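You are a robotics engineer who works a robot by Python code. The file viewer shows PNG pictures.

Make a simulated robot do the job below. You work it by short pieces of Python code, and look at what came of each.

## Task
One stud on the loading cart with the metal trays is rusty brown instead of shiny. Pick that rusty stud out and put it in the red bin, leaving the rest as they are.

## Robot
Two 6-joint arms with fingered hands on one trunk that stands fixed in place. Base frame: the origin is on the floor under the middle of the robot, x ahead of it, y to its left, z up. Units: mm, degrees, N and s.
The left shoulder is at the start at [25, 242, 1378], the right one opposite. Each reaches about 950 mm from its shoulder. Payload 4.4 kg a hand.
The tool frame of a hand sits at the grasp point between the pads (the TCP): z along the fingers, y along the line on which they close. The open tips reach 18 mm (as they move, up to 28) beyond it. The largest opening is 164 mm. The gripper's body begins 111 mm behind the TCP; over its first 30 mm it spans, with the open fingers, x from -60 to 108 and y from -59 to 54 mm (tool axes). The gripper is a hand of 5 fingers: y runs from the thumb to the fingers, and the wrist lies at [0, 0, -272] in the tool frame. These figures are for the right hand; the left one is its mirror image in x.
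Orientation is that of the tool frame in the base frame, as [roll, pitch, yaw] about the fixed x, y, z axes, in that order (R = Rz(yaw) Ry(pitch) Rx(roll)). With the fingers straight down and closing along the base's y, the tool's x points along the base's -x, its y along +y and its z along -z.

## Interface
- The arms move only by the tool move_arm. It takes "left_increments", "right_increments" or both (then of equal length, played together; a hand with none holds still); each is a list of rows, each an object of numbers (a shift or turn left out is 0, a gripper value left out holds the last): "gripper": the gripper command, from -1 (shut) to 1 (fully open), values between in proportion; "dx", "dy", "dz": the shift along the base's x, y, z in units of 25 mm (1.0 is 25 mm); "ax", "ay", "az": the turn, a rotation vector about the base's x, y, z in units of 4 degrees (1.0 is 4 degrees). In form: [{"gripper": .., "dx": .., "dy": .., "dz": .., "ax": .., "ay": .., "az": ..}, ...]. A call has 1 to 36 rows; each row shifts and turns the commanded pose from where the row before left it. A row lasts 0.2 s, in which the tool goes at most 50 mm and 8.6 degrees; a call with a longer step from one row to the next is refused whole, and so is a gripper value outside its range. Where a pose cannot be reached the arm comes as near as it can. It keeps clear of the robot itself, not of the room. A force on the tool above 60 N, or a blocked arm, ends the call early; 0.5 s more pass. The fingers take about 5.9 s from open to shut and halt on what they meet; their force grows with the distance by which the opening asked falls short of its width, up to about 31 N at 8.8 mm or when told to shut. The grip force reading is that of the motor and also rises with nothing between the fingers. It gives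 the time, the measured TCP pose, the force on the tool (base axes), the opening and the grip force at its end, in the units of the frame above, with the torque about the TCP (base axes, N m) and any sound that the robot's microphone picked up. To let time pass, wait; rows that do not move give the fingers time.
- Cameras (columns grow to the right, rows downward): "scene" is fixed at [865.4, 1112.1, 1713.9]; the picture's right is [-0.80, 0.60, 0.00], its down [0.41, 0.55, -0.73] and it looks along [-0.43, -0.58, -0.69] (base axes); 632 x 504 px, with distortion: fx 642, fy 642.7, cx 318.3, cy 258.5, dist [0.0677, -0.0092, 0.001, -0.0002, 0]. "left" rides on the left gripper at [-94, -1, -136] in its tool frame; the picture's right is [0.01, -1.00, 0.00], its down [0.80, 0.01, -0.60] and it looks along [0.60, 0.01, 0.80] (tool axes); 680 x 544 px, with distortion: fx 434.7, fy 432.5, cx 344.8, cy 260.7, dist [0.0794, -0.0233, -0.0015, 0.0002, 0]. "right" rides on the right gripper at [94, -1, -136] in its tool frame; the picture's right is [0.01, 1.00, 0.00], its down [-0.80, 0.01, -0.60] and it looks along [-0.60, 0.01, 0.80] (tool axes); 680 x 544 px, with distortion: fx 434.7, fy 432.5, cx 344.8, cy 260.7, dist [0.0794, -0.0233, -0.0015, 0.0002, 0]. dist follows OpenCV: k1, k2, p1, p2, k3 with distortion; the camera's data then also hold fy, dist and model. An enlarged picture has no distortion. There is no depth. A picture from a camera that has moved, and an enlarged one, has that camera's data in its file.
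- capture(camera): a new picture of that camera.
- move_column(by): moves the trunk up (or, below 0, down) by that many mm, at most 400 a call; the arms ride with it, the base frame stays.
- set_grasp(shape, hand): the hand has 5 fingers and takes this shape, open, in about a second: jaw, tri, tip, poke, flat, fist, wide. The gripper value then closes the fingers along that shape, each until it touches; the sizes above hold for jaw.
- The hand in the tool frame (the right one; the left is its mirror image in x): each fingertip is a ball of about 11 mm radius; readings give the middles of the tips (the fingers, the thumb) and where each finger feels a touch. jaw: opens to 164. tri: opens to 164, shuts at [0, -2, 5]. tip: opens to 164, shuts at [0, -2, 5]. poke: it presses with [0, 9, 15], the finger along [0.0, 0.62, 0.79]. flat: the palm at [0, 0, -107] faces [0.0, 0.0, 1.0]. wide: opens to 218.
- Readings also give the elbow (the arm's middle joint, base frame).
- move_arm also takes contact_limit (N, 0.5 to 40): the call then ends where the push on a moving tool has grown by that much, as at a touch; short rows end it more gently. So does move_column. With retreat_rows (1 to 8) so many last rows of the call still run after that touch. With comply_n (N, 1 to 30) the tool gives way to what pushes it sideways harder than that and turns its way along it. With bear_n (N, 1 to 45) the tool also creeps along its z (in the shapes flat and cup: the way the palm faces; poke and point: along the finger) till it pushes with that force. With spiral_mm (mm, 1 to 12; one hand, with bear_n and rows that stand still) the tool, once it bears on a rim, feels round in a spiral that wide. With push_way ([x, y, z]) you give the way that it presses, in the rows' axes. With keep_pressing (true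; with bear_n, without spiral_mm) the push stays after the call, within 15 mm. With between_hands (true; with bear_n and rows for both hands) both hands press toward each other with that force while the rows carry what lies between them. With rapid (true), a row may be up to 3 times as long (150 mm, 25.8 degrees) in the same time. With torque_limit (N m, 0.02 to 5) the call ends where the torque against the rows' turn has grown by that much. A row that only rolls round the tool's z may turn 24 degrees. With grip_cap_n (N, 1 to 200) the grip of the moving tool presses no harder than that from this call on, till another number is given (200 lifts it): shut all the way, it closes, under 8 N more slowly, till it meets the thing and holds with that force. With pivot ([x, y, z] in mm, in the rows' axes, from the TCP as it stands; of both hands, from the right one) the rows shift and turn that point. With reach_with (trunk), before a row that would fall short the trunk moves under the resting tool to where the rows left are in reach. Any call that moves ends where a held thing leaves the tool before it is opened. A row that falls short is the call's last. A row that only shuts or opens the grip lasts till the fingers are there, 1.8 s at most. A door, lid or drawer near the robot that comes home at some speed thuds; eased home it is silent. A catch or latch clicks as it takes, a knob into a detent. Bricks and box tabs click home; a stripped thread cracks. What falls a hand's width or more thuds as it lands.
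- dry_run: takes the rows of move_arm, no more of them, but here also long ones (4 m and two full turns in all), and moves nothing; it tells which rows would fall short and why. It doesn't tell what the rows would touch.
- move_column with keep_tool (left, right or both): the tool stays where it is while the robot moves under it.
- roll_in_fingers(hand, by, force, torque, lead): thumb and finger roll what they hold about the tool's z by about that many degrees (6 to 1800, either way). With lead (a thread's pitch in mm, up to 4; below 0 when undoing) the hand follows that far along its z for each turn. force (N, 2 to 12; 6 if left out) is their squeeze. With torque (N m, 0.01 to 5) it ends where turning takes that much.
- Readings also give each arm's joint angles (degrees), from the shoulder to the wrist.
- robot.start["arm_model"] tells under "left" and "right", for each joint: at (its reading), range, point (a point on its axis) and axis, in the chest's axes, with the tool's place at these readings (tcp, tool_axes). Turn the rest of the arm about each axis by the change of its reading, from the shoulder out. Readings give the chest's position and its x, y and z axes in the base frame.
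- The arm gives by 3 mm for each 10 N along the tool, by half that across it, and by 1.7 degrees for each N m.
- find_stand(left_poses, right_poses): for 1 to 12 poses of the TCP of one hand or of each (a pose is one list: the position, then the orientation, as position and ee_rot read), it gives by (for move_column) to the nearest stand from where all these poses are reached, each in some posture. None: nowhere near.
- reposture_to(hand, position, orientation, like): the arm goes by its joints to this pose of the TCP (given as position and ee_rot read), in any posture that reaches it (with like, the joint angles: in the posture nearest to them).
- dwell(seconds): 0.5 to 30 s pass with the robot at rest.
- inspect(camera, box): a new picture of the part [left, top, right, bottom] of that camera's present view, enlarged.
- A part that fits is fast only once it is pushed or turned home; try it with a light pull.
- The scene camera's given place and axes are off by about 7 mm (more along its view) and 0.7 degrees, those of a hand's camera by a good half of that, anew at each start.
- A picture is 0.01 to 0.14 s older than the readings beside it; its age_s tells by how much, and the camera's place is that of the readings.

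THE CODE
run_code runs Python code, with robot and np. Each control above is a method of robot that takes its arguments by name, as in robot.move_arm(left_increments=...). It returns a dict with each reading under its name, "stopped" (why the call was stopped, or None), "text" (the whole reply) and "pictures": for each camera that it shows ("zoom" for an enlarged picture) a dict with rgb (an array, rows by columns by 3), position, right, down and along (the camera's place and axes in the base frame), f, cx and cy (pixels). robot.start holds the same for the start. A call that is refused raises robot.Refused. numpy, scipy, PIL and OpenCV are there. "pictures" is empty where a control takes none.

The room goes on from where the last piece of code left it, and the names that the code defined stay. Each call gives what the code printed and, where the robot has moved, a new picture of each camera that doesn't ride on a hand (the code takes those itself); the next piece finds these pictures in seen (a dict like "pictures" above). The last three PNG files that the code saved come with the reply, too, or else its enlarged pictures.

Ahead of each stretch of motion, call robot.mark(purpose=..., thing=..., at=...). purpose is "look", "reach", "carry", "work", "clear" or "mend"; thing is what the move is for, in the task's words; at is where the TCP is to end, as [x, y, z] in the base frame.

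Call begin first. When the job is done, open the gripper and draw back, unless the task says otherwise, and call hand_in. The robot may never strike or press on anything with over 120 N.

Request:
begin()

```text
The code runs in /workdir/runs/start0.
t: 0.0
left_position: [325.3, 365.4, 1309.2]
left_ee_rot: [179.9, 0.1, -180.0]
left_force: [0.4, 0.1, 0.4]
left_wrist_torque: [-0.02, 0.0, -0.01]
left_width: 163.8
left_gripper_force: 0.0
left_shape: jaw
left_fingertips: [[-43.6, 92.7, 5.3], [-14.4, 93.0, 5.9], [13.5, 92.3, 6.7], [43.6, 93.5, 6.2], [0.0, -96.9, 2.6]]
left_joint angles: [13.6, 133.7, 0.0, 123.4, -45.7, 79.0, -62.2]
left_elbow: [20.0, 495.1, 1624.0]
right_position: [624.7, -461.0, 1100.6]
right_ee_rot: [179.9, -0.1, -179.9]
right_force: [-0.4, 0.9, -1.1]
right_wrist_torque: [0.02, 0.02, 0.0]
right_width: 164.0
right_gripper_force: 0.1
right_shape: jaw
right_fingertips: [[42.4, 93.5, 6.9], [13.5, 92.0, 7.3], [-13.8, 93.2, 6.5], [-42.9, 93.3, 7.3], [-0.6, -95.9, 3.8]]
right_joint angles: [52.2, 39.8, 0.0, 60.0, -146.3, 115.8, 85.8]
right_elbow: [313.5, -423.8, 1256.3]
trunk travel left (down, up): [-629.0, 113.0]
chest position: [9.0, 0.1, 1377.0]
chest axes: [[1.0, 0.0, -0.0081], [0.0, 1.0, -0.0001], [0.0081, 0.0001, 1.0]]
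at 0 s; pictures: scene
```

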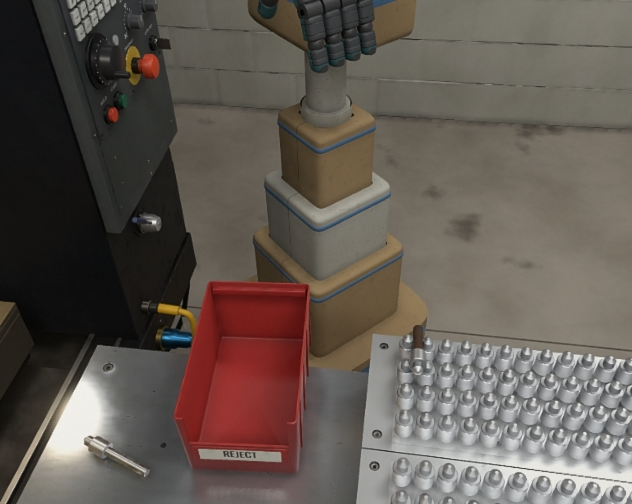

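```python
from PIL import Image
import cv2
print(robot.start.keys())
print(robot.start['arm_model'])
def save(p,n):
    Image.fromarray(p['rgb']).save(n)
def info(p): return {k:v for k,v in p.items() if k!='rgb'}
L=robot.capture(camera='left')['pictures']['left']; save(L,'l0.png'); print(info(L))
R=robot.capture(camera='right')['pictures']['right']; save(R,'r0.png'); print(info(R))
Z=robot.inspect(camera='scene',box=[370,300,490,400])['pictures']['zoom']; save(Z,'z0.png'); print(info(Z))
S=robot.start['pictures']['scene']; print(info(S))
```

```text
dict_keys(['stopped', 'text', 't', 'left_position', 'left_ee_rot', 'left_force', 'left_wrist_torque', 'left_width', 'left_gripper_force', 'left_shape', 'left_fingertips', 'left_joint angles', 'left_elbow', 'right_position', 'right_ee_rot', 'right_force', 'right_wrist_torque', 'right_width', 'right_gripper_force', 'right_shape', 'right_fingertips', 'right_joint angles', 'right_elbow', 'trunk travel left (down, up)', 'chest position', 'chest axes', 'pictures', 'arm_model'])
{'left': {'at': [13.63, 133.68, 0.0, 123.36, -45.66, 78.97, -62.22], 'range': [[-66.0, 170.0], [-23.0, 147.0], [0.0, 0.0], [2.0, 144.0], [-164.0, 164.0], [-115.0, 115.0], [-172.0, 172.0]], 'point': [[12.5, 170.3, 1.1], [17.5, 242.1, 1.7], [6.0, 319.2, 73.7], [9.0, 497.0, 248.6], [113.6, 466.7, 251.1], [306.8, 365.1, 211.1], [307.5, 365.2, 156.1]], 'axis': [[0.0016, -0.9553, -0.2956], [0.9706, -0.0696, 0.2303], [0.0, 0.0, 0.0], [0.2146, 0.6832, -0.6979], [-0.8705, 0.4579, 0.1805], [0.4668, 0.8843, 0.0079], [-0.0134, -0.0018, 0.9999]], 'slides': [False, False, False, False, False, False, False], 'tcp': [310.4, 365.5, -60.9], 'tool_axes': [[-0.9999, 0.0008, -0.0134], [0.0007, 1.0, 0.0018], [0.0134, 0.0018, -0.9999]]}, 'right': {'at': [52.24, 39.82, 0.0, 60.02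, -146.32, 115.82, 85.79], 'range': [[-66.0, 170.0], [-23.0, 147.0], [0.0, 0.0], [2.0, 144.0], [-164.0, 164.0], [-115.0, 115.0], [-172.0, 172.0]], 'point': [[12.5, -170.5, 1.1], [29.3, -240.1, 9.1], [106.9, -296.8, -35.7], [306.9, -421.9, -116.9], [410.3, -446.6, -93.3], [608.4, -460.9, 5.7], [609.1, -461.0, -49.3]], 'axis': [[-0.0016, -0.9554, 0.2954], [-0.6083, -0.2336, -0.7586], [0.0, 0.0, 0.0], [-0.3069, -0.8122, 0.4961], [0.8927, -0.0649, 0.446], [0.0723, 0.9974, 0.0003], [0.0116, -0.0005, -0.9999]], 'slides': [False, False, False, False, False, False, False], 'tcp': [611.6, -461.1, -266.3], 'tool_axes': [[-0.9999, -0.001, -0.0116], [-0.001, 1.0, -0.0005], [0.0116, -0.0005, -0.9999]]}}
{'position': array([ 419. ,  365. , 1445.3]), 'right': array([-0.0131, -0.9999, -0.0012]), 'down': array([-0.7998,  0.0096,  0.6002]), 'along': array([-0.6001,  0.0088, -0.7998]), 'f': 434.7, 'cx': 344.8, 'cy': 260.7, 'fy': 432.5, 'dist': array([ 0.0794, -0.0233, -0.0015,  0.0002,  0.    ]), 'model': 'radial', 'age_s': 0.104}
{'position': array([ 531.7, -462. , 1237.7]), 'right': array([-0.0128,  0.9999, -0.0011]), 'down': array([0.8012, 0.011 , 0.5982]), 'along': array([ 0.5981,  0.0067, -0.8013]), 'f': 434.7, 'cx': 344.8, 'cy': 260.7, 'fy': 432.5, 'dist': array([ 0.0794, -0.0233, -0.0015,  0.0002,  0.    ]), 'model': 'radial', 'age_s': 0.098}
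{'position': array([ 865.4, 1112.1, 1713.9]), 'right': array([-0.8021,  0.5972,  0.    ]), 'down': array([ 0.4101,  0.5508, -0.727 ]), 'along': array([-0.4342, -0.5831, -0.6867]), 'f': 3252.6, 'cx': -247.5, 'cy': -208.7, 'age_s': 0.101}
{'position': array([ 865.4, 1112.1, 1713.9]), 'right': array([-0.8021,  0.5972,  0.    ]), 'down': array([ 0.4101,  0.5508, -0.727 ]), 'along': array([-0.4342, -0.5831, -0.6867]), 'f': 642.0, 'cx': 318.3, 'cy': 258.5, 'fy': 642.7, 'dist': array([ 0.0677, -0.0092,  0.001 , -0.0002,  0.    ]), 'model': 'radial', 'age_s': 0.101}
at 0 s; pictures: l0.png, r0.png, z0.png
```

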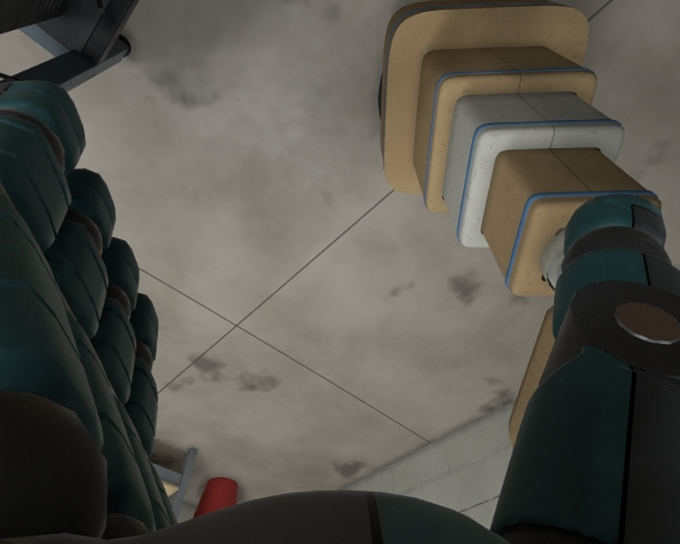

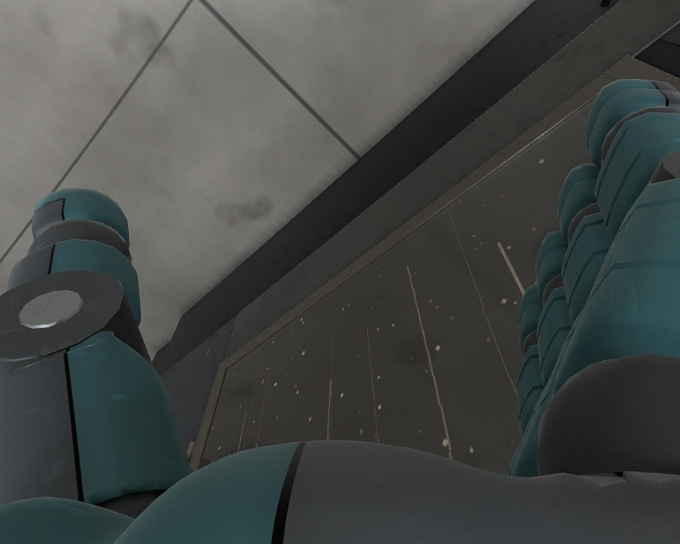

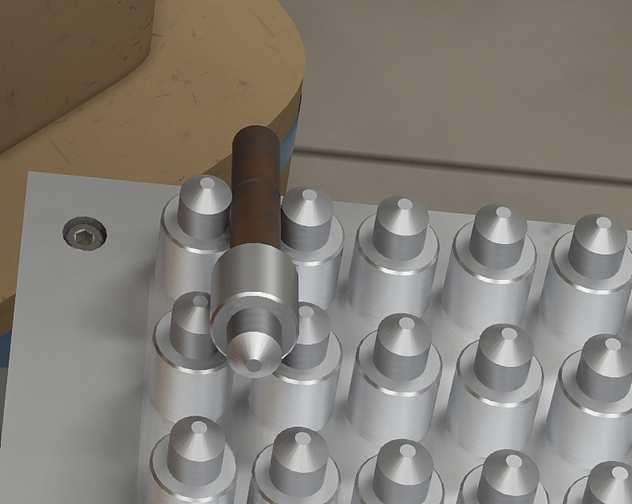

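```python
Z1=robot.inspect(camera='scene',box=[385,315,465,390])['pictures']['zoom']; save(Z1,'z1.png'); print(info(Z1))
Z2=robot.inspect(camera='scene',box=[350,300,632,504])['pictures']['zoom']; save(Z2,'z2.png'); print(info(Z2))
Z3=robot.inspect(camera='scene',box=[65,410,175,498])['pictures']['zoom']; save(Z3,'z3.png'); print(info(Z3))
```

```text
{'position': array([ 865.4, 1112.1, 1713.9]), 'right': array([-0.8021,  0.5972,  0.    ]), 'down': array([ 0.4101,  0.5508, -0.727 ]), 'along': array([-0.4342, -0.5831, -0.6867]), 'f': 4335.6, 'cx': -401.8, 'cy': -379.5, 'age_s': 0.101}
{'position': array([ 865.4, 1112.1, 1713.9]), 'right': array([-0.8021,  0.5972,  0.    ]), 'down': array([ 0.4101,  0.5508, -0.727 ]), 'along': array([-0.4342, -0.5831, -0.6867]), 'f': 1461.6, 'cx': -71.6, 'cy': -70.4, 'age_s': 0.101}
{'position': array([ 865.4, 1112.1, 1713.9]), 'right': array([-0.8021,  0.5972,  0.    ]), 'down': array([ 0.4101,  0.5508, -0.727 ]), 'along': array([-0.4342, -0.5831, -0.6867]), 'f': 3722.0, 'cx': 1449.8, 'cy': -864.6, 'age_s': 0.101}
at 0 s; pictures: z1.png, z2.png, z3.png
```

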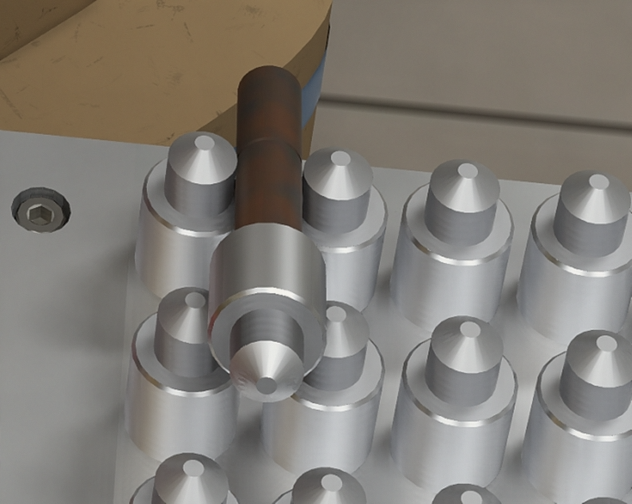

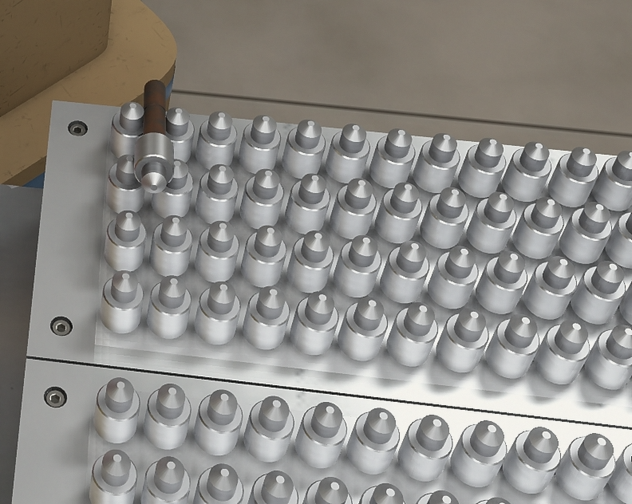

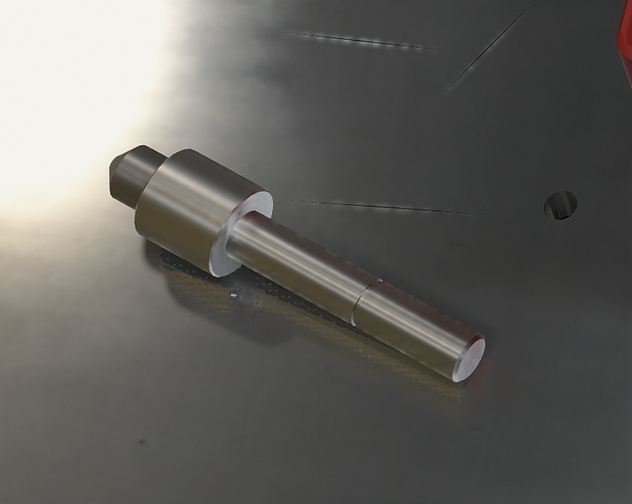

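```python
from scipy.spatial.transform import Rotation as Rot
def ray(p,u,v):
    fy=p.get('fy',p['f'])
    if 'dist' in p:
        K=np.array([[p['f'],0,p['cx']],[0,fy,p['cy']],[0,0,1.]])
        x,y=cv2.undistortPoints(np.array([[[u,v]]],float),K,np.array(p['dist'],float))[0,0]
    else:
        x,y=(u-p['cx'])/p['f'],(v-p['cy'])/fy
    d=np.array(p['along'])+x*np.array(p['right'])+y*np.array(p['down'])
    return np.array(p['position'],float),d/np.linalg.norm(d)
def atz(p,u,v,z):
    o,d=ray(p,u,v); return o+d*(z-o[2])/d[2]
def proj(p,X):
    X=np.atleast_2d(X)-np.array(p['position'])
    c=np.stack([X@p['right'],X@p['down'],X@p['along']],1)
    fy=p.get('fy',p['f'])
    K=np.array([[p['f'],0,p['cx']],[0,fy,p['cy']],[0,0,1.]])
    return cv2.projectPoints(c,np.zeros(3),np.zeros(3),K,np.array(p.get('dist',np.zeros(5)),float))[0][:,0]
def tri(rs):
    A=np.zeros((3,3));b=np.zeros(3)
    for o,d in rs:
        M=np.eye(3)-np.outer(d,d);A+=M;b+=M@o
    X=np.linalg.solve(A,b)
    return X,[np.linalg.norm(np.cross(X-o,d)) for o,d in rs]
np.set_printoptions(precision=1,suppress=True)
for z in (800,900,1000):
    print('z',z)
    a=atz(Z1,204,142,z);b=atz(Z1,339,158,z);c=atz(Z1,598,181,z);d=atz(Z1,195,300,z);e=atz(Z1,193,468,z)
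    print(a,b,c,d,e,np.linalg.norm(c-a)/3,np.linalg.norm(e-a)/2,np.degrees(np.arctan2(*(e-a)[1::-1])),np.degrees(np.arctan2(*(c-a)[1::-1])))
    print('bin rim',[atz(S,*q,z) for q in [(208,283),(309,285),(298,422),(175,418)]])
    print('bin bottom',[atz(S,*q,z) for q in [(191,468),(298,473)]])
    print('table corner',atz(S,97,346,z),'tray corner',atz(S,373,334,z))
print('caster',atz(L,125,48,0),atz(L,105,65,120))
Z4=robot.inspect(camera='left',box=[0,0,170,136])['pictures']['zoom']; save(Z4,'z4.png')
Z5=robot.inspect(camera='scene',box=[140,260,420,490])['pictures']['zoom']; save(Z5,'z5.png')
```

```text
z 800
[278.7 600.5 800. ] [253.2 626.5 800. ] [202.6 674.1 800. ] [317.1 638.9 800. ] [353.7 678.2 800. ] 35.29277687107903 53.98997243994645 46.05184647500801 135.94865803789799
bin rim [array([505.7, 261.9, 800. ]), array([348.1, 386.5, 800. ]), array([545.1, 626.7, 800. ]), array([701.1, 500. , 800. ])]
bin bottom [array([722. , 593.6, 800. ]), array([596. , 698.7, 800. ])]
table corner [743.1 281.9 800. ] tray corner [327.5 558.4 800. ]
z 900
[342.9 656.4 900. ] [320.2 679.6 900. ] [275.2 722.  900. ] [377.1 690.7 900. ] [409.7 725.7 900. ] 31.431000213777452 48.08232691637206 46.05184647500801 135.94865803789793
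bin rim [array([545.1, 354.9, 900. ]), array([404.7, 465.9, 900. ]), array([580.1, 679.8, 900. ]), array([719.1, 567. , 900. ])]
bin bottom [array([737.7, 650.3, 900. ]), array([625.5, 743.9, 900. ])]
table corner [756.4 372.7 900. ] tray corner [386.4 619.  900. ]
z 1000
[ 407.1  712.4 1000. ] [ 387.1  732.8 1000. ] [ 347.7  769.9 1000. ] [ 437.1  742.4 1000. ] [ 465.7  773.2 1000. ] 27.569223556475936 42.174681392797616 46.051846475007984 135.94865803789793
bin rim [array([ 584.5,  448. , 1000. ]), array([ 461.3,  545.3, 1000. ]), array([ 615.2,  732.9, 1000. ]), array([ 737. ,  633.9, 1000. ])]
bin bottom [array([ 753.4,  707.1, 1000. ]), array([ 655. ,  789.1, 1000. ])]
table corner [ 769.8  463.6 1000. ] tray corner [ 445.2  679.6 1000. ]
caster [ 134.5 1022.9    0. ] [ 114.9 1037.1  120. ]
at 0 s; pictures: z4.png, z5.png
```

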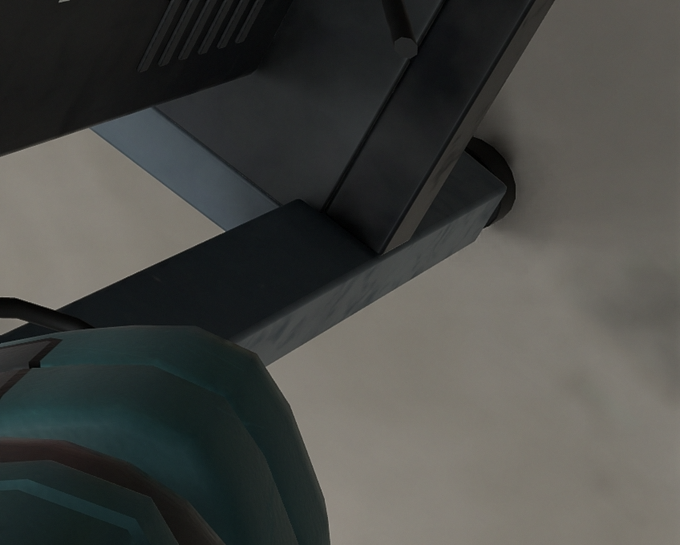

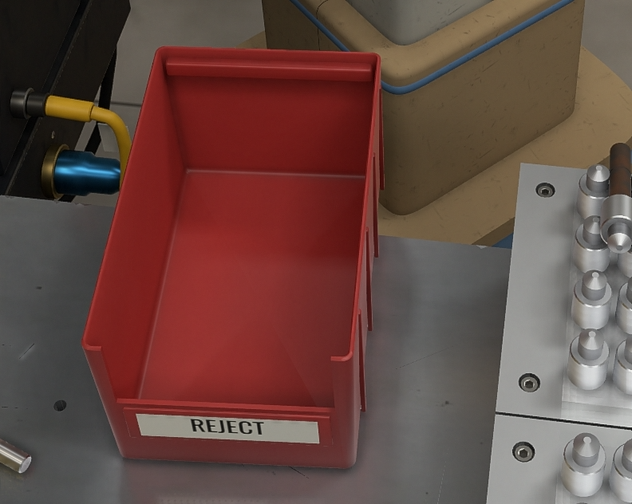

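```python
def Rm(e): return Rot.from_euler('xyz',e,degrees=True)
state=dict(robot.start)
def rows_to(p0,R0,p1,R1,n,g=None,ease=True):
    dp=(np.array(p1)-np.array(p0))/25; rv=(R1*R0.inv()).as_rotvec(degrees=True)/4
    s=np.linspace(0,1,n+1)
    if ease: s=0.5*s+0.5*(3*s**2-2*s**3)
    out=[]
    for w in np.diff(s):
        r=dict(dx=dp[0]*w,dy=dp[1]*w,dz=dp[2]*w,ax=rv[0]*w,ay=rv[1]*w,az=rv[2]*w)
        r={k:float(v) for k,v in r.items()}
        if g is not None: r['gripper']=float(g)
        out.append(r)
    return out
p0=np.array(state['left_position']);R0=Rm(state['left_ee_rot'])
Rh=Rm([180,0,180+46])
ph=np.array([355,690,1160.])
rows=rows_to(p0,R0,ph,Rh,14,g=-0.25)
print(robot.dry_run(left_increments=rows)['text'])
print(robot.dry_run(left_increments=rows+[dict(dz=-12.),dict(dz=8.),dict(dx=9.,dy=-4.),dict(dz=-8.)])['text'])
robot.mark(purpose='reach',thing='rusty stud',at=ph.tolist())
r=robot.set_grasp(shape='tip',hand='left'); print(r['text']); state.update(r)
```

```text
left hand would fall short: row 3, 4, 5, 6, 7, 8, 9, 10, 11, 12, 13, 14 (row 3: the arm can't take that pose from this posture; short by 20.0 mm and 3.0 degrees; another posture of the arm reaches the last pose; with reach_with the robot looks for a place from which the rows are in reach)
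left fingertips at the last pose, as now bent (base frame): [[315.0, 787.0, 1156.0], [295.0, 767.0, 1156.0], [275.0, 746.0, 1156.0], [255.0, 726.0, 1156.0], [422.0, 624.0, 1159.0]]
left hand would fall short: row 3, 4, 5, 6, 7, 8, 9, 10, 11, 12, 13, 14, 15, 16, 17, 18 (row 3: the arm can't take that pose from this posture; short by 20.0 mm and 3.0 degrees; the last pose is in reach with the trunk moved by -50.0 mm; with reach_with the robot looks for a place from which the rows are in reach)
left fingertips at the last pose, as now bent (base frame): [[540.0, 687.0, 856.0], [520.0, 667.0, 856.0], [500.0, 646.0, 856.0], [480.0, 626.0, 856.0], [647.0, 524.0, 859.0]]
t: 0.9
left_position: [325.7, 365.3, 1309.1]
left_ee_rot: [179.9, 0.0, 179.9]
left_force: [0.5, 0.6, -0.4]
left_wrist_torque: [0.01, -0.02, 0.05]
left_width: 163.8
left_gripper_force: 0.1
left_shape: tip
left_fingertips: [[-43.6, 92.7, 5.3], [-14.4, 93.0, 5.9], [13.5, 92.3, 6.7], [43.6, 93.5, 6.2], [0.0, -96.9, 2.6]]
left_joint angles: [13.3, 134.1, 0.0, 123.3, -45.4, 78.7, -62.5]
left_elbow: [19.4, 495.2, 1630.0]
right_position: [624.4, -461.0, 1100.5]
right_ee_rot: [179.9, -0.2, -179.9]
right_force: [0.3, -0.3, 0.6]
right_wrist_torque: [0.02, 0.02, 0.0]
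right_width: 164.0
right_gripper_force: 0.0
right_shape: jaw
right_fingertips: [[42.4, 93.5, 6.9], [13.5, 92.0, 7.3], [-13.8, 93.2, 6.5], [-42.9, 93.3, 7.3], [-0.6, -95.9, 3.8]]
right_joint angles: [52.3, 39.8, 0.0, 60.0, -146.4, 115.9, 85.8]
right_elbow: [313.5, -423.8, 1256.3]
trunk travel left (down, up): [-629.0, 113.0]
chest position: [9.0, 0.1, 1377.0]
chest axes: [[1.0, 0.0, -0.0081], [0.0, 1.0, 0.0], [0.0081, 0.0, 1.0]]
at 1 s; pictures: scene
```

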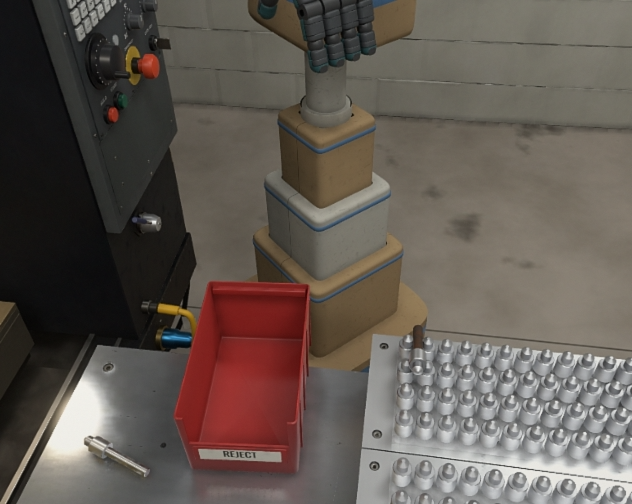

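```python
from scipy.optimize import least_squares
AM=robot.start['arm_model']['left']
q0=np.array(AM['at']);rng=np.array(AM['range'])
def fk(q,dz=0,links=False):
    Rr=np.eye(3);t=np.zeros(3);pts=[]
    for i in range(7):
        a=np.array(AM['axis'][i]);p=np.array(AM['point'][i])
        pts.append(Rr@p+t)
        if np.linalg.norm(a)==0: continue
        Ri=Rot.from_rotvec(a/np.linalg.norm(a)*np.radians(q[i]-q0[i])).as_matrix()
        t=t+Rr@(p-Ri@p);Rr=Rr@Ri
    C=np.array(robot.start['chest axes']).T;c=np.array(robot.start['chest position'])+[0,0,dz]
    P=C@(Rr@np.array(AM['tcp'])+t)+c; Rt=C@Rr@np.array(AM['tool_axes']).T
    if links: return P,Rt,np.array([C@p+c for p in pts])
    return P,Rt
idx=[0,1,3,4,5,6]
def ik(P,Rt,qs,dz=0,lim=True):
    Rt=Rt.as_matrix()
    def f(x):
        q=np.zeros(7);q[idx]=x
        p,R_=fk(q,dz)
        return np.r_[p-P,5*Rot.from_matrix(R_@Rt.T).as_rotvec(degrees=True)]
    x0=np.array(qs)[idx]
    if lim:
        s=least_squares(f,np.clip(x0,rng[idx,0]+.01,rng[idx,1]-.01),bounds=(rng[idx,0],rng[idx,1]),max_nfev=60)
    else: s=least_squares(f,x0,max_nfev=60)
    q=np.zeros(7);q[idx]=s.x
    return q,np.linalg.norm(s.fun)
print(fk(q0))
q=np.array(state['left_joint angles'])
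for s in np.linspace(0,1,15):
    q,e=ik(p0+(ph-p0)*s,Rm([180,0,180+46*s]),q,lim=False);print(round(s,2),q,round(e,1),fk(q,links=True)[2][3])
rs=np.random.RandomState(0)
def allik(P,Rt,dz=0,n=25):
    sols=[]
    for k in range(n):
        q,e=ik(np.array(P,float),Rt,rs.uniform(rng[:,0],rng[:,1]),dz)
        if e<1 and not any(np.abs(q-s).max()<2 for s in sols): sols.append(q)
    return sols
for P in ([325,365,1309],ph,[345,680,900],[570,570,1100],[570,570,900]):
    print(P)
    for s in allik(P,Rh): print('  ',s,fk(s,links=True)[2][3])
```

```text
(array([ 318.9,  365.6, 1313.5]), array([[-1.,  0.,  0.],
       [ 0.,  1.,  0.],
       [-0.,  0., -1.]]))
0.0 [ 10.4 136.9   0.  122.4 -43.7  75.9 -64.9] 0.0 [  24.8  483.  1639.2]
0.07 [ 13.2 126.4   0.  121.7 -52.   82.9 -57.7] 0.0 [  30.4  525.8 1592. ]
0.14 [ 20.1 110.5   0.  120.5 -62.2  96.4 -48.9] 2.8 [  51.2  570.5 1511.8]
0.21 [ 16.8 110.5   0.  117.6 -64.   96.  -49.4] 10.3 [  51.6  571.  1510.3]
0.29 [ 13.5 110.5   0.  114.5 -65.6  95.4 -50. ] 16.5 [  52.   571.4 1508.7]
0.36 [ 10.2 110.5   0.  111.1 -67.   94.6 -50.9] 21.4 [  52.3  571.9 1507.2]
0.43 [  6.9 110.6   0.  107.5 -68.1  93.5 -51.9] 24.8 [  52.5  572.4 1505.6]
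0.5 [  3.6 110.6   0.  103.8 -68.9  92.1 -53.1] 26.7 [  52.7  572.9 1504.1]
0.57 [  0.4 110.6   0.  100.  -69.3  90.5 -54.3] 27.1 [  52.7  573.3 1502.6]
0.64 [ -2.7 110.6   0.   96.2 -69.4  88.6 -55.5] 25.9 [  52.7  573.8 1501. ]
0.71 [ -5.8 110.6   0.   92.5 -69.2  86.6 -56.6] 23.2 [  52.5  574.2 1499.6]
0.79 [ -8.9 110.7   0.   88.9 -68.7  84.3 -57.6] 19.0 [  52.3  574.7 1498.1]
0.86 [-12.  110.7   0.   85.5 -68.   81.9 -58.5] 13.4 [  52.1  575.1 1496.7]
0.93 [-15.  110.7   0.   82.3 -67.   79.4 -59.1] 6.4 [  51.7  575.5 1495.3]
1.0 [-25.7 116.8   0.   78.3 -57.4  71.3 -63. ] 0.0 [  65.9  563.2 1520.7]
[325, 365, 1309]
   [ 10.4 136.9   0.  122.5 -43.7  75.9 -18.8] [  24.6  483.  1639.2]
   [ 10.5 136.9   0.  122.5 136.3 -75.9 161.2] [  24.6  483.1 1639.1]
[ 355.  690. 1160.]
   [-10.1 104.7   0.   79.3 -73.6  83.1 -57.4] [  45.6  585.9 1462.7]
   [-25.6 116.7   0.   78.3 122.5 -71.4 117.1] [  65.7  563.4 1520.4]
   [-10.2 104.7   0.   79.3 106.6 -83.  122.6] [  45.6  585.8 1463.2]
[345, 680, 900]
   [ -1.8  65.8   0.   73.4  67.3 -81.5 120.2] [  43.8  565.3 1232.4]
   [  -1.8   65.8    0.    73.4 -112.8   81.5  -59.8] [  43.9  565.2 1232.2]
[570, 570, 1100]
   [  46.5   51.3    0.    57.2   41.5 -112.   123.5] [ 270.5  482.6 1271.1]
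   [  46.6   51.2    0.    57.1 -138.5  112.   -56.6] [ 270.6  482.5 1271.1]
[570, 570, 900]
   [ 40.8  40.9   0.   38.7  34.2 -87.9 116.1] [ 269.9  443.3 1209.5]
   [  40.8   40.9    0.    38.6 -145.8   87.9  -63.9] [ 270.   443.2 1209.5]
at 1 s; pictures: none, as the robot has not moved
```

```python
ph=np.array([362,692,1130.])
qh,e=ik(ph,Rh,[0,95,0,78,-83,86,-56]);print(qh,e)
qa=np.array(state['left_joint angles'])
for s in np.linspace(0,1,9):
    P,Rt,l=fk(qa+(qh-qa)*s,links=True);print(P,Rot.from_matrix(Rt).as_euler('xyz',degrees=True),l[3])
```

```text
[ -2.1  94.7   0.   78.8 -84.9  88.8 -55.8] 3.2152531799625213e-12
[ 318.9  365.5 1313.2] [179.9   0.2 180. ] [  20.3  495.3 1627.3]
[ 349.8  397.3 1311.9] [-179.1    2.7 -176.3] [  30.5  515.4 1605.1]
[ 375.6  434.  1305.3] [-178.1    4.5 -171.8] [  38.9  533.5 1580.8]
[ 395.1  474.9 1292.5] [-177.2    5.6 -166.5] [  45.6  549.6 1554.6]
[ 407.2  518.9 1273. ] [-176.6    5.9 -160.7] [  50.4  563.5 1526.9]
[ 410.8  564.4 1246.6] [-176.4    5.4 -154.4] [  53.1  575.1 1497.8]
[ 404.9  609.8 1213.5] [-176.8    4.2 -147.8] [  53.7  584.3 1467.8]
[ 388.8  653.  1174.3] [-178.     2.4 -141. ] [  52.3  591.  1437.2]
[ 362.  692. 1130.] [-180.   -0. -134.] [  48.8  595.1 1406.1]
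at 1 s; pictures: none, as the robot has not moved
```

```python
robot.mark(purpose='reach',thing='rusty stud',at=ph.tolist())
r=robot.reposture_to(hand='left',position=ph.tolist(),orientation=[180,0,-134],like=qh.tolist()); print(r['text']); state.update(r)
L1=robot.capture(camera='left')['pictures']['left']; save(L1,'l1.png'); print(info(L1))
```

```text
t: 3.1
left_position: [366.4, 692.5, 1127.7]
left_ee_rot: [-180.0, -0.3, -134.0]
left_force: [0.3, -0.4, -0.3]
left_wrist_torque: [0.03, 0.01, -0.02]
left_width: 163.8
left_gripper_force: 0.1
left_shape: tip
left_fingertips: [[-43.6, 92.7, 5.3], [-14.4, 93.0, 5.9], [13.5, 92.3, 6.7], [43.6, 93.5, 6.2], [0.0, -96.9, 2.6]]
left_joint angles: [-3.5, 96.1, 0.0, 79.1, -83.3, 87.6, -55.8]
left_elbow: [45.7, 594.4, 1413.5]
right_position: [624.8, -460.6, 1100.5]
right_ee_rot: [180.0, -0.2, -179.9]
right_force: [-0.2, 0.1, 0.0]
right_wrist_torque: [0.0, -0.02, 0.01]
right_width: 164.0
right_gripper_force: 0.1
right_shape: jaw
right_fingertips: [[42.4, 93.5, 6.9], [13.5, 92.0, 7.3], [-13.8, 93.2, 6.5], [-42.9, 93.3, 7.3], [-0.6, -95.9, 3.8]]
right_joint angles: [52.2, 39.9, 0.0, 59.7, -146.3, 115.7, 85.6]
right_elbow: [315.9, -422.7, 1258.1]
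trunk travel left (down, up): [-629.0, 113.0]
chest position: [8.3, 2.8, 1377.6]
chest axes: [[1.0, 0.0, -0.0083], [-0.0001, 1.0, -0.0017], [0.0083, 0.0017, 1.0]]
{'position': array([ 432.2,  761. , 1262.6]), 'right': array([ 0.7, -0.7,  0. ]), 'down': array([-0.6, -0.6,  0.6]), 'along': array([-0.4, -0.4, -0.8]), 'f': 434.7, 'cx': 344.8, 'cy': 260.7, 'fy': 432.5, 'dist': array([ 0.1, -0. , -0. ,  0. ,  0. ]), 'model': 'radial', 'age_s': 0.11}
at 3 s; pictures: scene, l1.png
```

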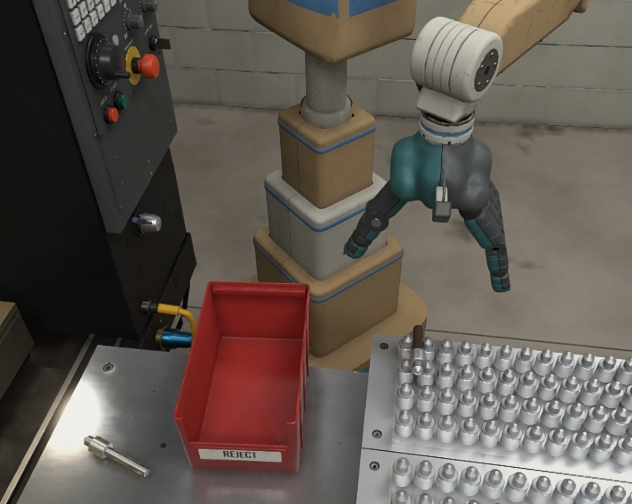

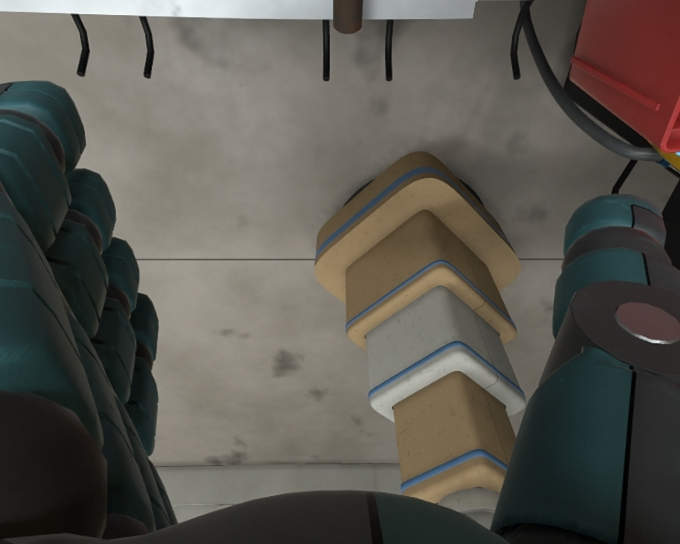

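```python
Z6=robot.inspect(camera='left',box=[295,0,405,88])['pictures']['zoom']; save(Z6,'z6.png')
Z7=robot.inspect(camera='left',box=[420,0,680,208])['pictures']['zoom']; save(Z7,'z7.png')
Z8=robot.inspect(camera='scene',box=[325,140,535,308])['pictures']['zoom']; save(Z8,'z8.png')
print(tri([ray(Z,28,171),ray(L1,473,18.5)]))
print(Z6['f'],Z7['f'])
def tips(st):
    return Rm(st['left_ee_rot']).apply(np.array(st['left_fingertips']))+np.array(st['left_position'])
print(proj(Z8,tips(state)),proj(Z8,L1['position']))
```

```text
(array([ 452.2,  688.3, 1012.8]), [np.float64(1.6328426295104748), np.float64(1.6328426295103242)])
2725.0 1161.9
[[533.1 430.8]
 [528.5 384.4]
 [521.9 342.4]
 [520.  297.4]
 [100.3 319.7]] [[360.9 237.4]]
at 3 s; pictures: z6.png, z7.png, z8.png
```

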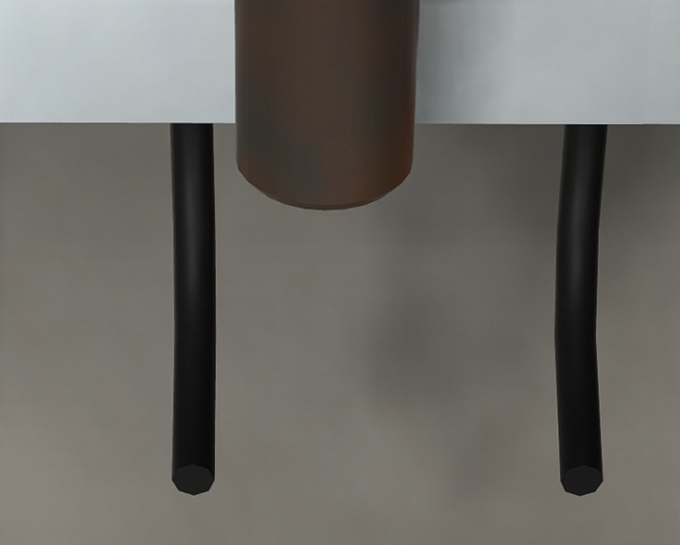

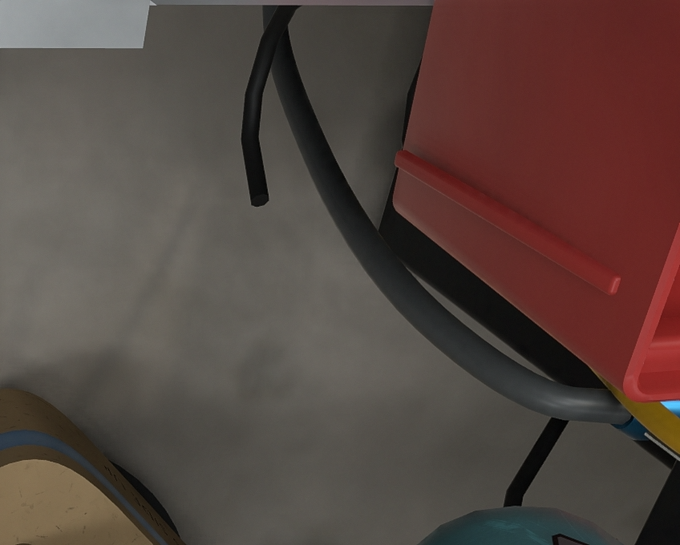

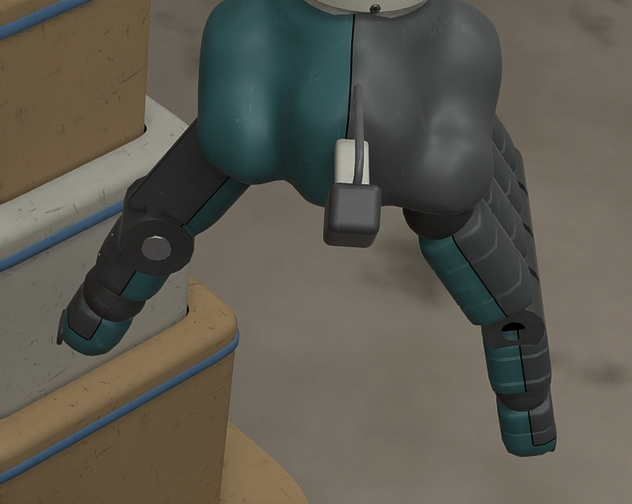

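```python
U=np.array([np.cos(np.radians(46)),np.sin(np.radians(46)),0]);V=np.array([-U[1],U[0],0]);W=np.array([0,0,1.])
B=np.array([U,V,W])
c,e=tri([ray(Z,28,171),ray(Z7,143,48)]);print('corner',c,e,B@c)
c,e=tri([ray(Z1,269,93),ray(Z6,325,168)]);print('shank end',c,e,B@c)
print('dia hand',176/Z6['f']*((c-Z6['position'])@Z6['along']),'dia scene',64/Z1['f']*((c-Z1['position'])@Z1['along']))
c,e=tri([ray(Z5,380,54),ray(Z7,628,392)]);print('bin rim corner',c,e,B@c)
for z in (1045,1050,1055):
    print(z,[B@atz(Z1,*q,z) for q in [(204,142),(339,158),(195,300),(337,314),(193,468)]])
print('tcp',B@state['left_position'])
print(tips(state)@B.T)
```

```text
corner [ 452.2  688.4 1012.8] [np.float64(1.7213061988819112), np.float64(1.7213061988817542)] [ 809.3  152.9 1012.8]
shank end [ 408.9  732.3 1035.2] [np.float64(2.2681222164376504), np.float64(2.2681222164377455)] [ 810.8  214.5 1035.2]
dia hand 13.165854457811802 dia scene 13.075749736903763
bin rim corner [ 483.3  577.2 1040.3] [np.float64(0.46847415950973975), np.float64(0.4684741595097823)] [ 750.9   53.3 1040.3]
1045 [array([ 833.5,  198.8, 1045. ]), array([ 834.2,  225.5, 1045. ]), array([ 873.2,  198.1, 1045. ]), array([ 873.1,  225.2, 1045. ]), array([ 912.5,  198.8, 1045. ])]
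1050 [array([ 837.7,  198.4, 1050. ]), array([ 838.4,  224.9, 1050. ]), array([ 877.2,  197.7, 1050. ]), array([ 877.1,  224.7, 1050. ]), array([ 916.2,  198.5, 1050. ])]
1055 [array([ 842.,  198., 1055.]), array([ 842.7,  224.3, 1055. ]), array([ 881.1,  197.4, 1055. ]), array([ 881. ,  224.1, 1055. ]), array([ 919.8,  198.1, 1055. ])]
tcp [ 752.7  217.5 1127.7]
[[ 796.2  310.2 1122.2]
 [ 767.   310.5 1121.7]
 [ 739.1  309.8 1121.1]
 [ 709.   311.  1121.7]
 [ 752.7  120.6 1125.1]]
at 3 s; pictures: none, as the robot has not moved
```

```python
def go(p1,R1,n,g=None,dry=False,**kw):
    rows=rows_to(state['left_position'],Rm(state['left_ee_rot']),p1,R1,n,g)
    t=robot.dry_run(left_increments=rows)['text']
    if dry or 'fall short' in t:
        print('DRY',t);return None
    r=robot.move_arm(left_increments=rows,**kw);state.update(r);show(r);return r
def show(r):
    print('\n'.join(l for l in r['text'].split('\n') if not l.startswith(('right','chest','trunk'))),'\nstopped',r['stopped'])
    print('tcp uvz',B@state['left_position']);print(tips(state)@B.T)
p1=B.T@[857,215,1118]
robot.mark(purpose='reach',thing='rusty stud',at=p1.tolist())
r=go(p1,Rh,16,g=-0.45)
L2=robot.capture(camera='left')['pictures']['left']; save(L2,'l2.png')
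Z9=robot.inspect(camera='scene',box=[325,230,535,398])['pictures']['zoom']; save(Z9,'z9.png')
```

```text
t: 6.8
left_position: [437.8, 767.5, 1118.2]
left_ee_rot: [180.0, 0.0, -134.1]
left_force: [0.5, -0.5, -1.2]
left_wrist_torque: [-0.01, 0.01, -0.01]
left_width: 45.0
left_gripper_force: 0.1
left_shape: tip
left_fingertips: [[-43.4, 33.4, 6.3], [-14.2, 35.1, 5.5], [13.6, 33.6, 6.1], [43.4, 33.9, 6.2], [-0.1, -36.4, 3.4]]
left_joint angles: [37.5, 72.3, 0.0, 42.4, -125.0, 104.0, -79.2]
left_elbow: [179.1, 560.0, 1331.7]
left joints allow a turn about the tool's z of: [90.0, -250.0] 
stopped None
tcp uvz [ 856.2  218.2 1118.2]
[[ 899.7  251.5 1111.9]
 [ 870.5  253.3 1112.7]
 [ 842.7  251.8 1112.1]
 [ 812.9  252.2 1112. ]
 [ 856.3  181.8 1114.8]]
at 7 s; pictures: scene, l2.png, z9.png
```

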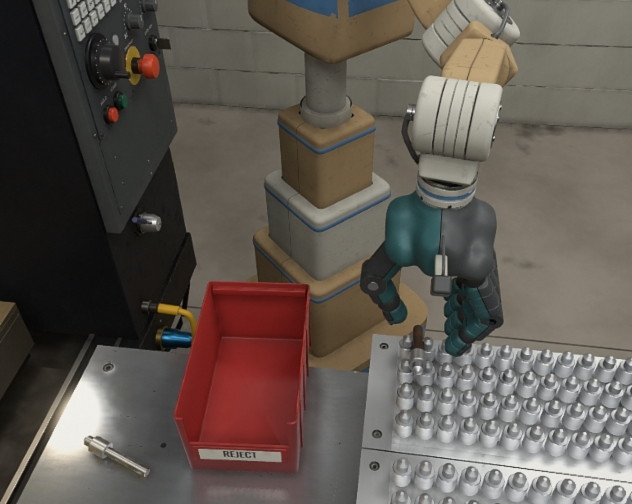

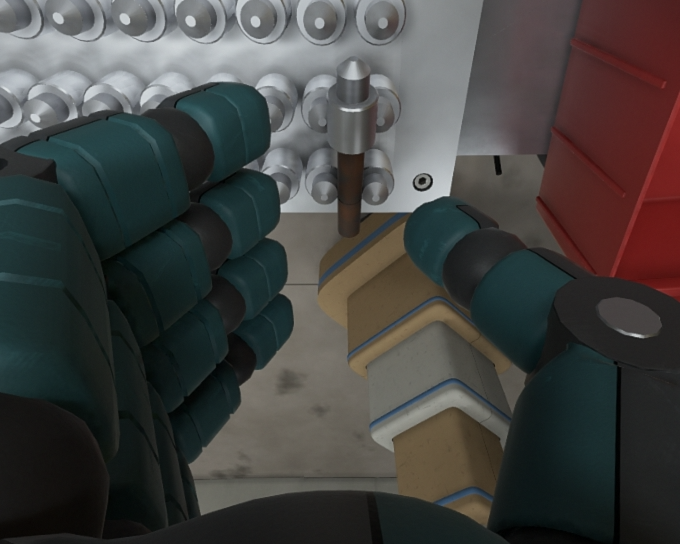

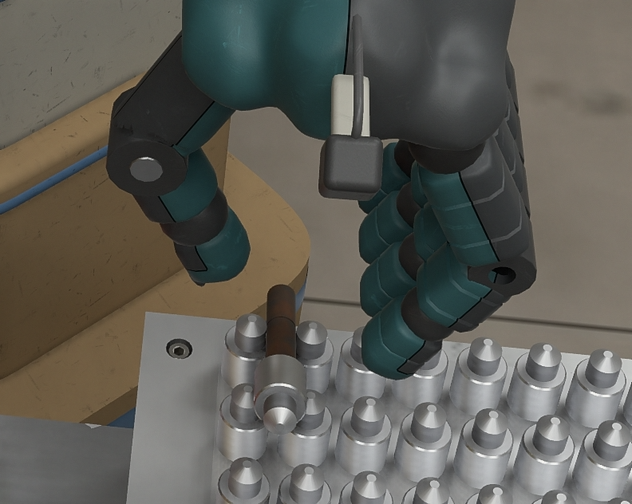

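```python
ZA=robot.inspect(camera='left',box=[240,45,490,245])['pictures']['zoom']; save(ZA,'za.png')
ZB=robot.inspect(camera='left',box=[285,48,420,156])['pictures']['zoom']; save(ZB,'zb.png')
ZC=robot.inspect(camera='left',box=[285,135,420,243])['pictures']['zoom']; save(ZC,'zc.png')
print(ZA['f'],ZB['f'],ZC['f'])
```

```text
1190.7 2205.3 2194.6
at 7 s; pictures: za.png, zb.png, zc.png
```

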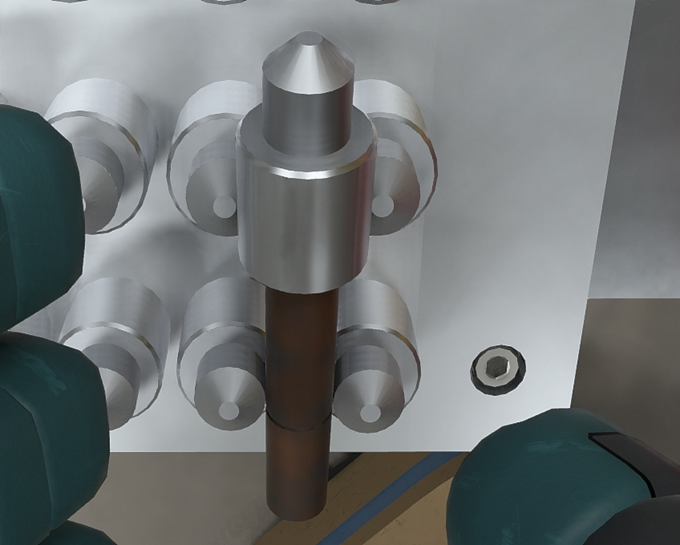

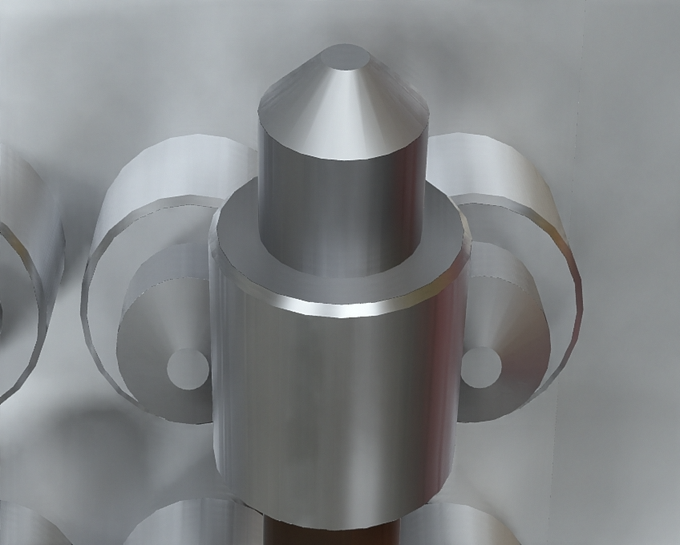

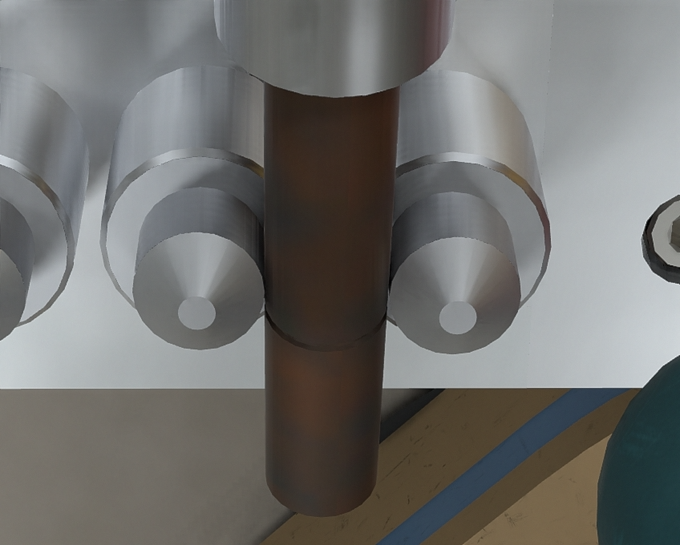

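```python
pts={
'r1c1':[(Z1,204,142),(ZC,458,316)],
'r1c2':[(Z1,339,158),(ZC,197,313)],
'r2c1':[(Z1,195,300),(ZB,481,367)],
'r2c2':[(Z1,337,314),(ZB,188,369)],
'r3c1':[(Z1,193,468),(L2,384,23)],
'r3c2':[(Z1,331,483),(L2,319,22)],
'tip':[(Z1,266,386),(ZB,345,57)],
'conebase':[(Z1,267,371),(ZB,343,113)],
'headfront':[(Z1,267,331),(ZB,340,243)],
'headback':[(Z1,268,268),(ZB,335,458)],
'groove':[(Z1,269,165),(ZC,326,308)],
'end':[(Z1,269,92),(ZC,321,476)],
'end_hh':[(Z6,325,168),(ZC,321,476)],
'corner':[(Z,28,171),(ZA,566,452)],
'screw':[(Z1,41,209),(ZA,498,370)],
'bin_hh':[(Z7,394,207),(L2,537,206)],
'binrib_hh':[(Z7,398,158),(L2,538,199)],
}
P3={}
for k,v in pts.items():
    c,e=tri([ray(*a) for a in v]);P3[k]=c;print(k,B@c,np.array(e))
print('head dia',262/ZB['f']*((P3['headfront']-ZB['position'])@ZB['along']))
print('shank dia',122/ZC['f']*((P3['groove']-ZC['position'])@ZC['along']))
# tray edge by both hand views
for z in (1005,1010,1015,1020): print(z,B@atz(Z6,450,123.5,z),B@atz(ZC,420,388,z))
print(proj(L2,tips(state)));print(proj(Z9,tips(state)))
def draw(p,X,rad,name,sc=1):
    im=np.ascontiguousarray(cv2.resize(p['rgb'],None,fx=sc,fy=sc,interpolation=cv2.INTER_CUBIC))
    for x,uv in zip(X,proj(p,X)):
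        d=(x-p['position'])@p['along']
        cv2.circle(im,tuple(int(a*sc) for a in uv),int(rad*p['f']/d*sc),(255,255,0),1)
        cv2.circle(im,tuple(int(a*sc) for a in uv),2,(255,0,0),-1)
    Image.fromarray(im).save(name)
draw(L2,tips(state),11,'o1.png',1.5);draw(Z9,tips(state),11,'o2.png',1.5)
```

```text
r1c1 [ 835.7  200.2 1046.2] [1.8 1.8]
r1c2 [ 839.7  227.  1051. ] [2.3 2.3]
r2c1 [ 878.6  199.4 1050.7] [1.9 1.9]
r2c2 [ 880.4  226.2 1054. ] [2. 2.]
r3c1 [ 919.1  199.9 1053.2] [1.7 1.7]
r3c2 [ 920.4  225.4 1055.5] [2.2 2.2]
tip [ 909.4  212.  1067.3] [2.1 2.1]
conebase [ 904.9  212.2 1065.9] [2. 2.]
headfront [ 894.   212.3 1063.6] [2.2 2.2]
headback [ 871.5  212.9 1054.1] [2. 2.]
groove [ 832.9  214.1 1038.2] [1.9 1.9]
end [ 801.7  214.9 1024.2] [1.8 1.8]
end_hh [ 811.6  216.7 1038.1] [0.1 0.1]
corner [ 803.5  151.6 1006.6] [0.4 0.4]
screw [ 825.5  169.4 1008. ] [1.3 1.3]
bin_hh [753.7  51.  914.4] [0.2 0.2]
binrib_hh [771.2  61.7 933. ] [0.8 0.8]
head dia 22.054938364672662
shank dia 13.48950032272779
1005 [ 809.5  206.1 1005. ] [ 803.7  203.5 1005. ]
1010 [ 810.2  206.4 1010. ] [ 806.7  203.7 1010. ]
1015 [ 811.   206.6 1015. ] [ 809.6  204.  1015. ]
1020 [ 811.7  206.8 1020. ] [ 812.6  204.3 1020. ]
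[[241.2 126.2]
 [249.1 205.7]
 [263.1 264.4]
 [270.7 316.8]
 [440.1 238.5]]
[[397.8 351.2]
 [400.5 294.3]
 [394.9 244.2]
 [393.8 192.9]
 [225.6 248. ]]
at 7 s; pictures: o1.png, o2.png
```

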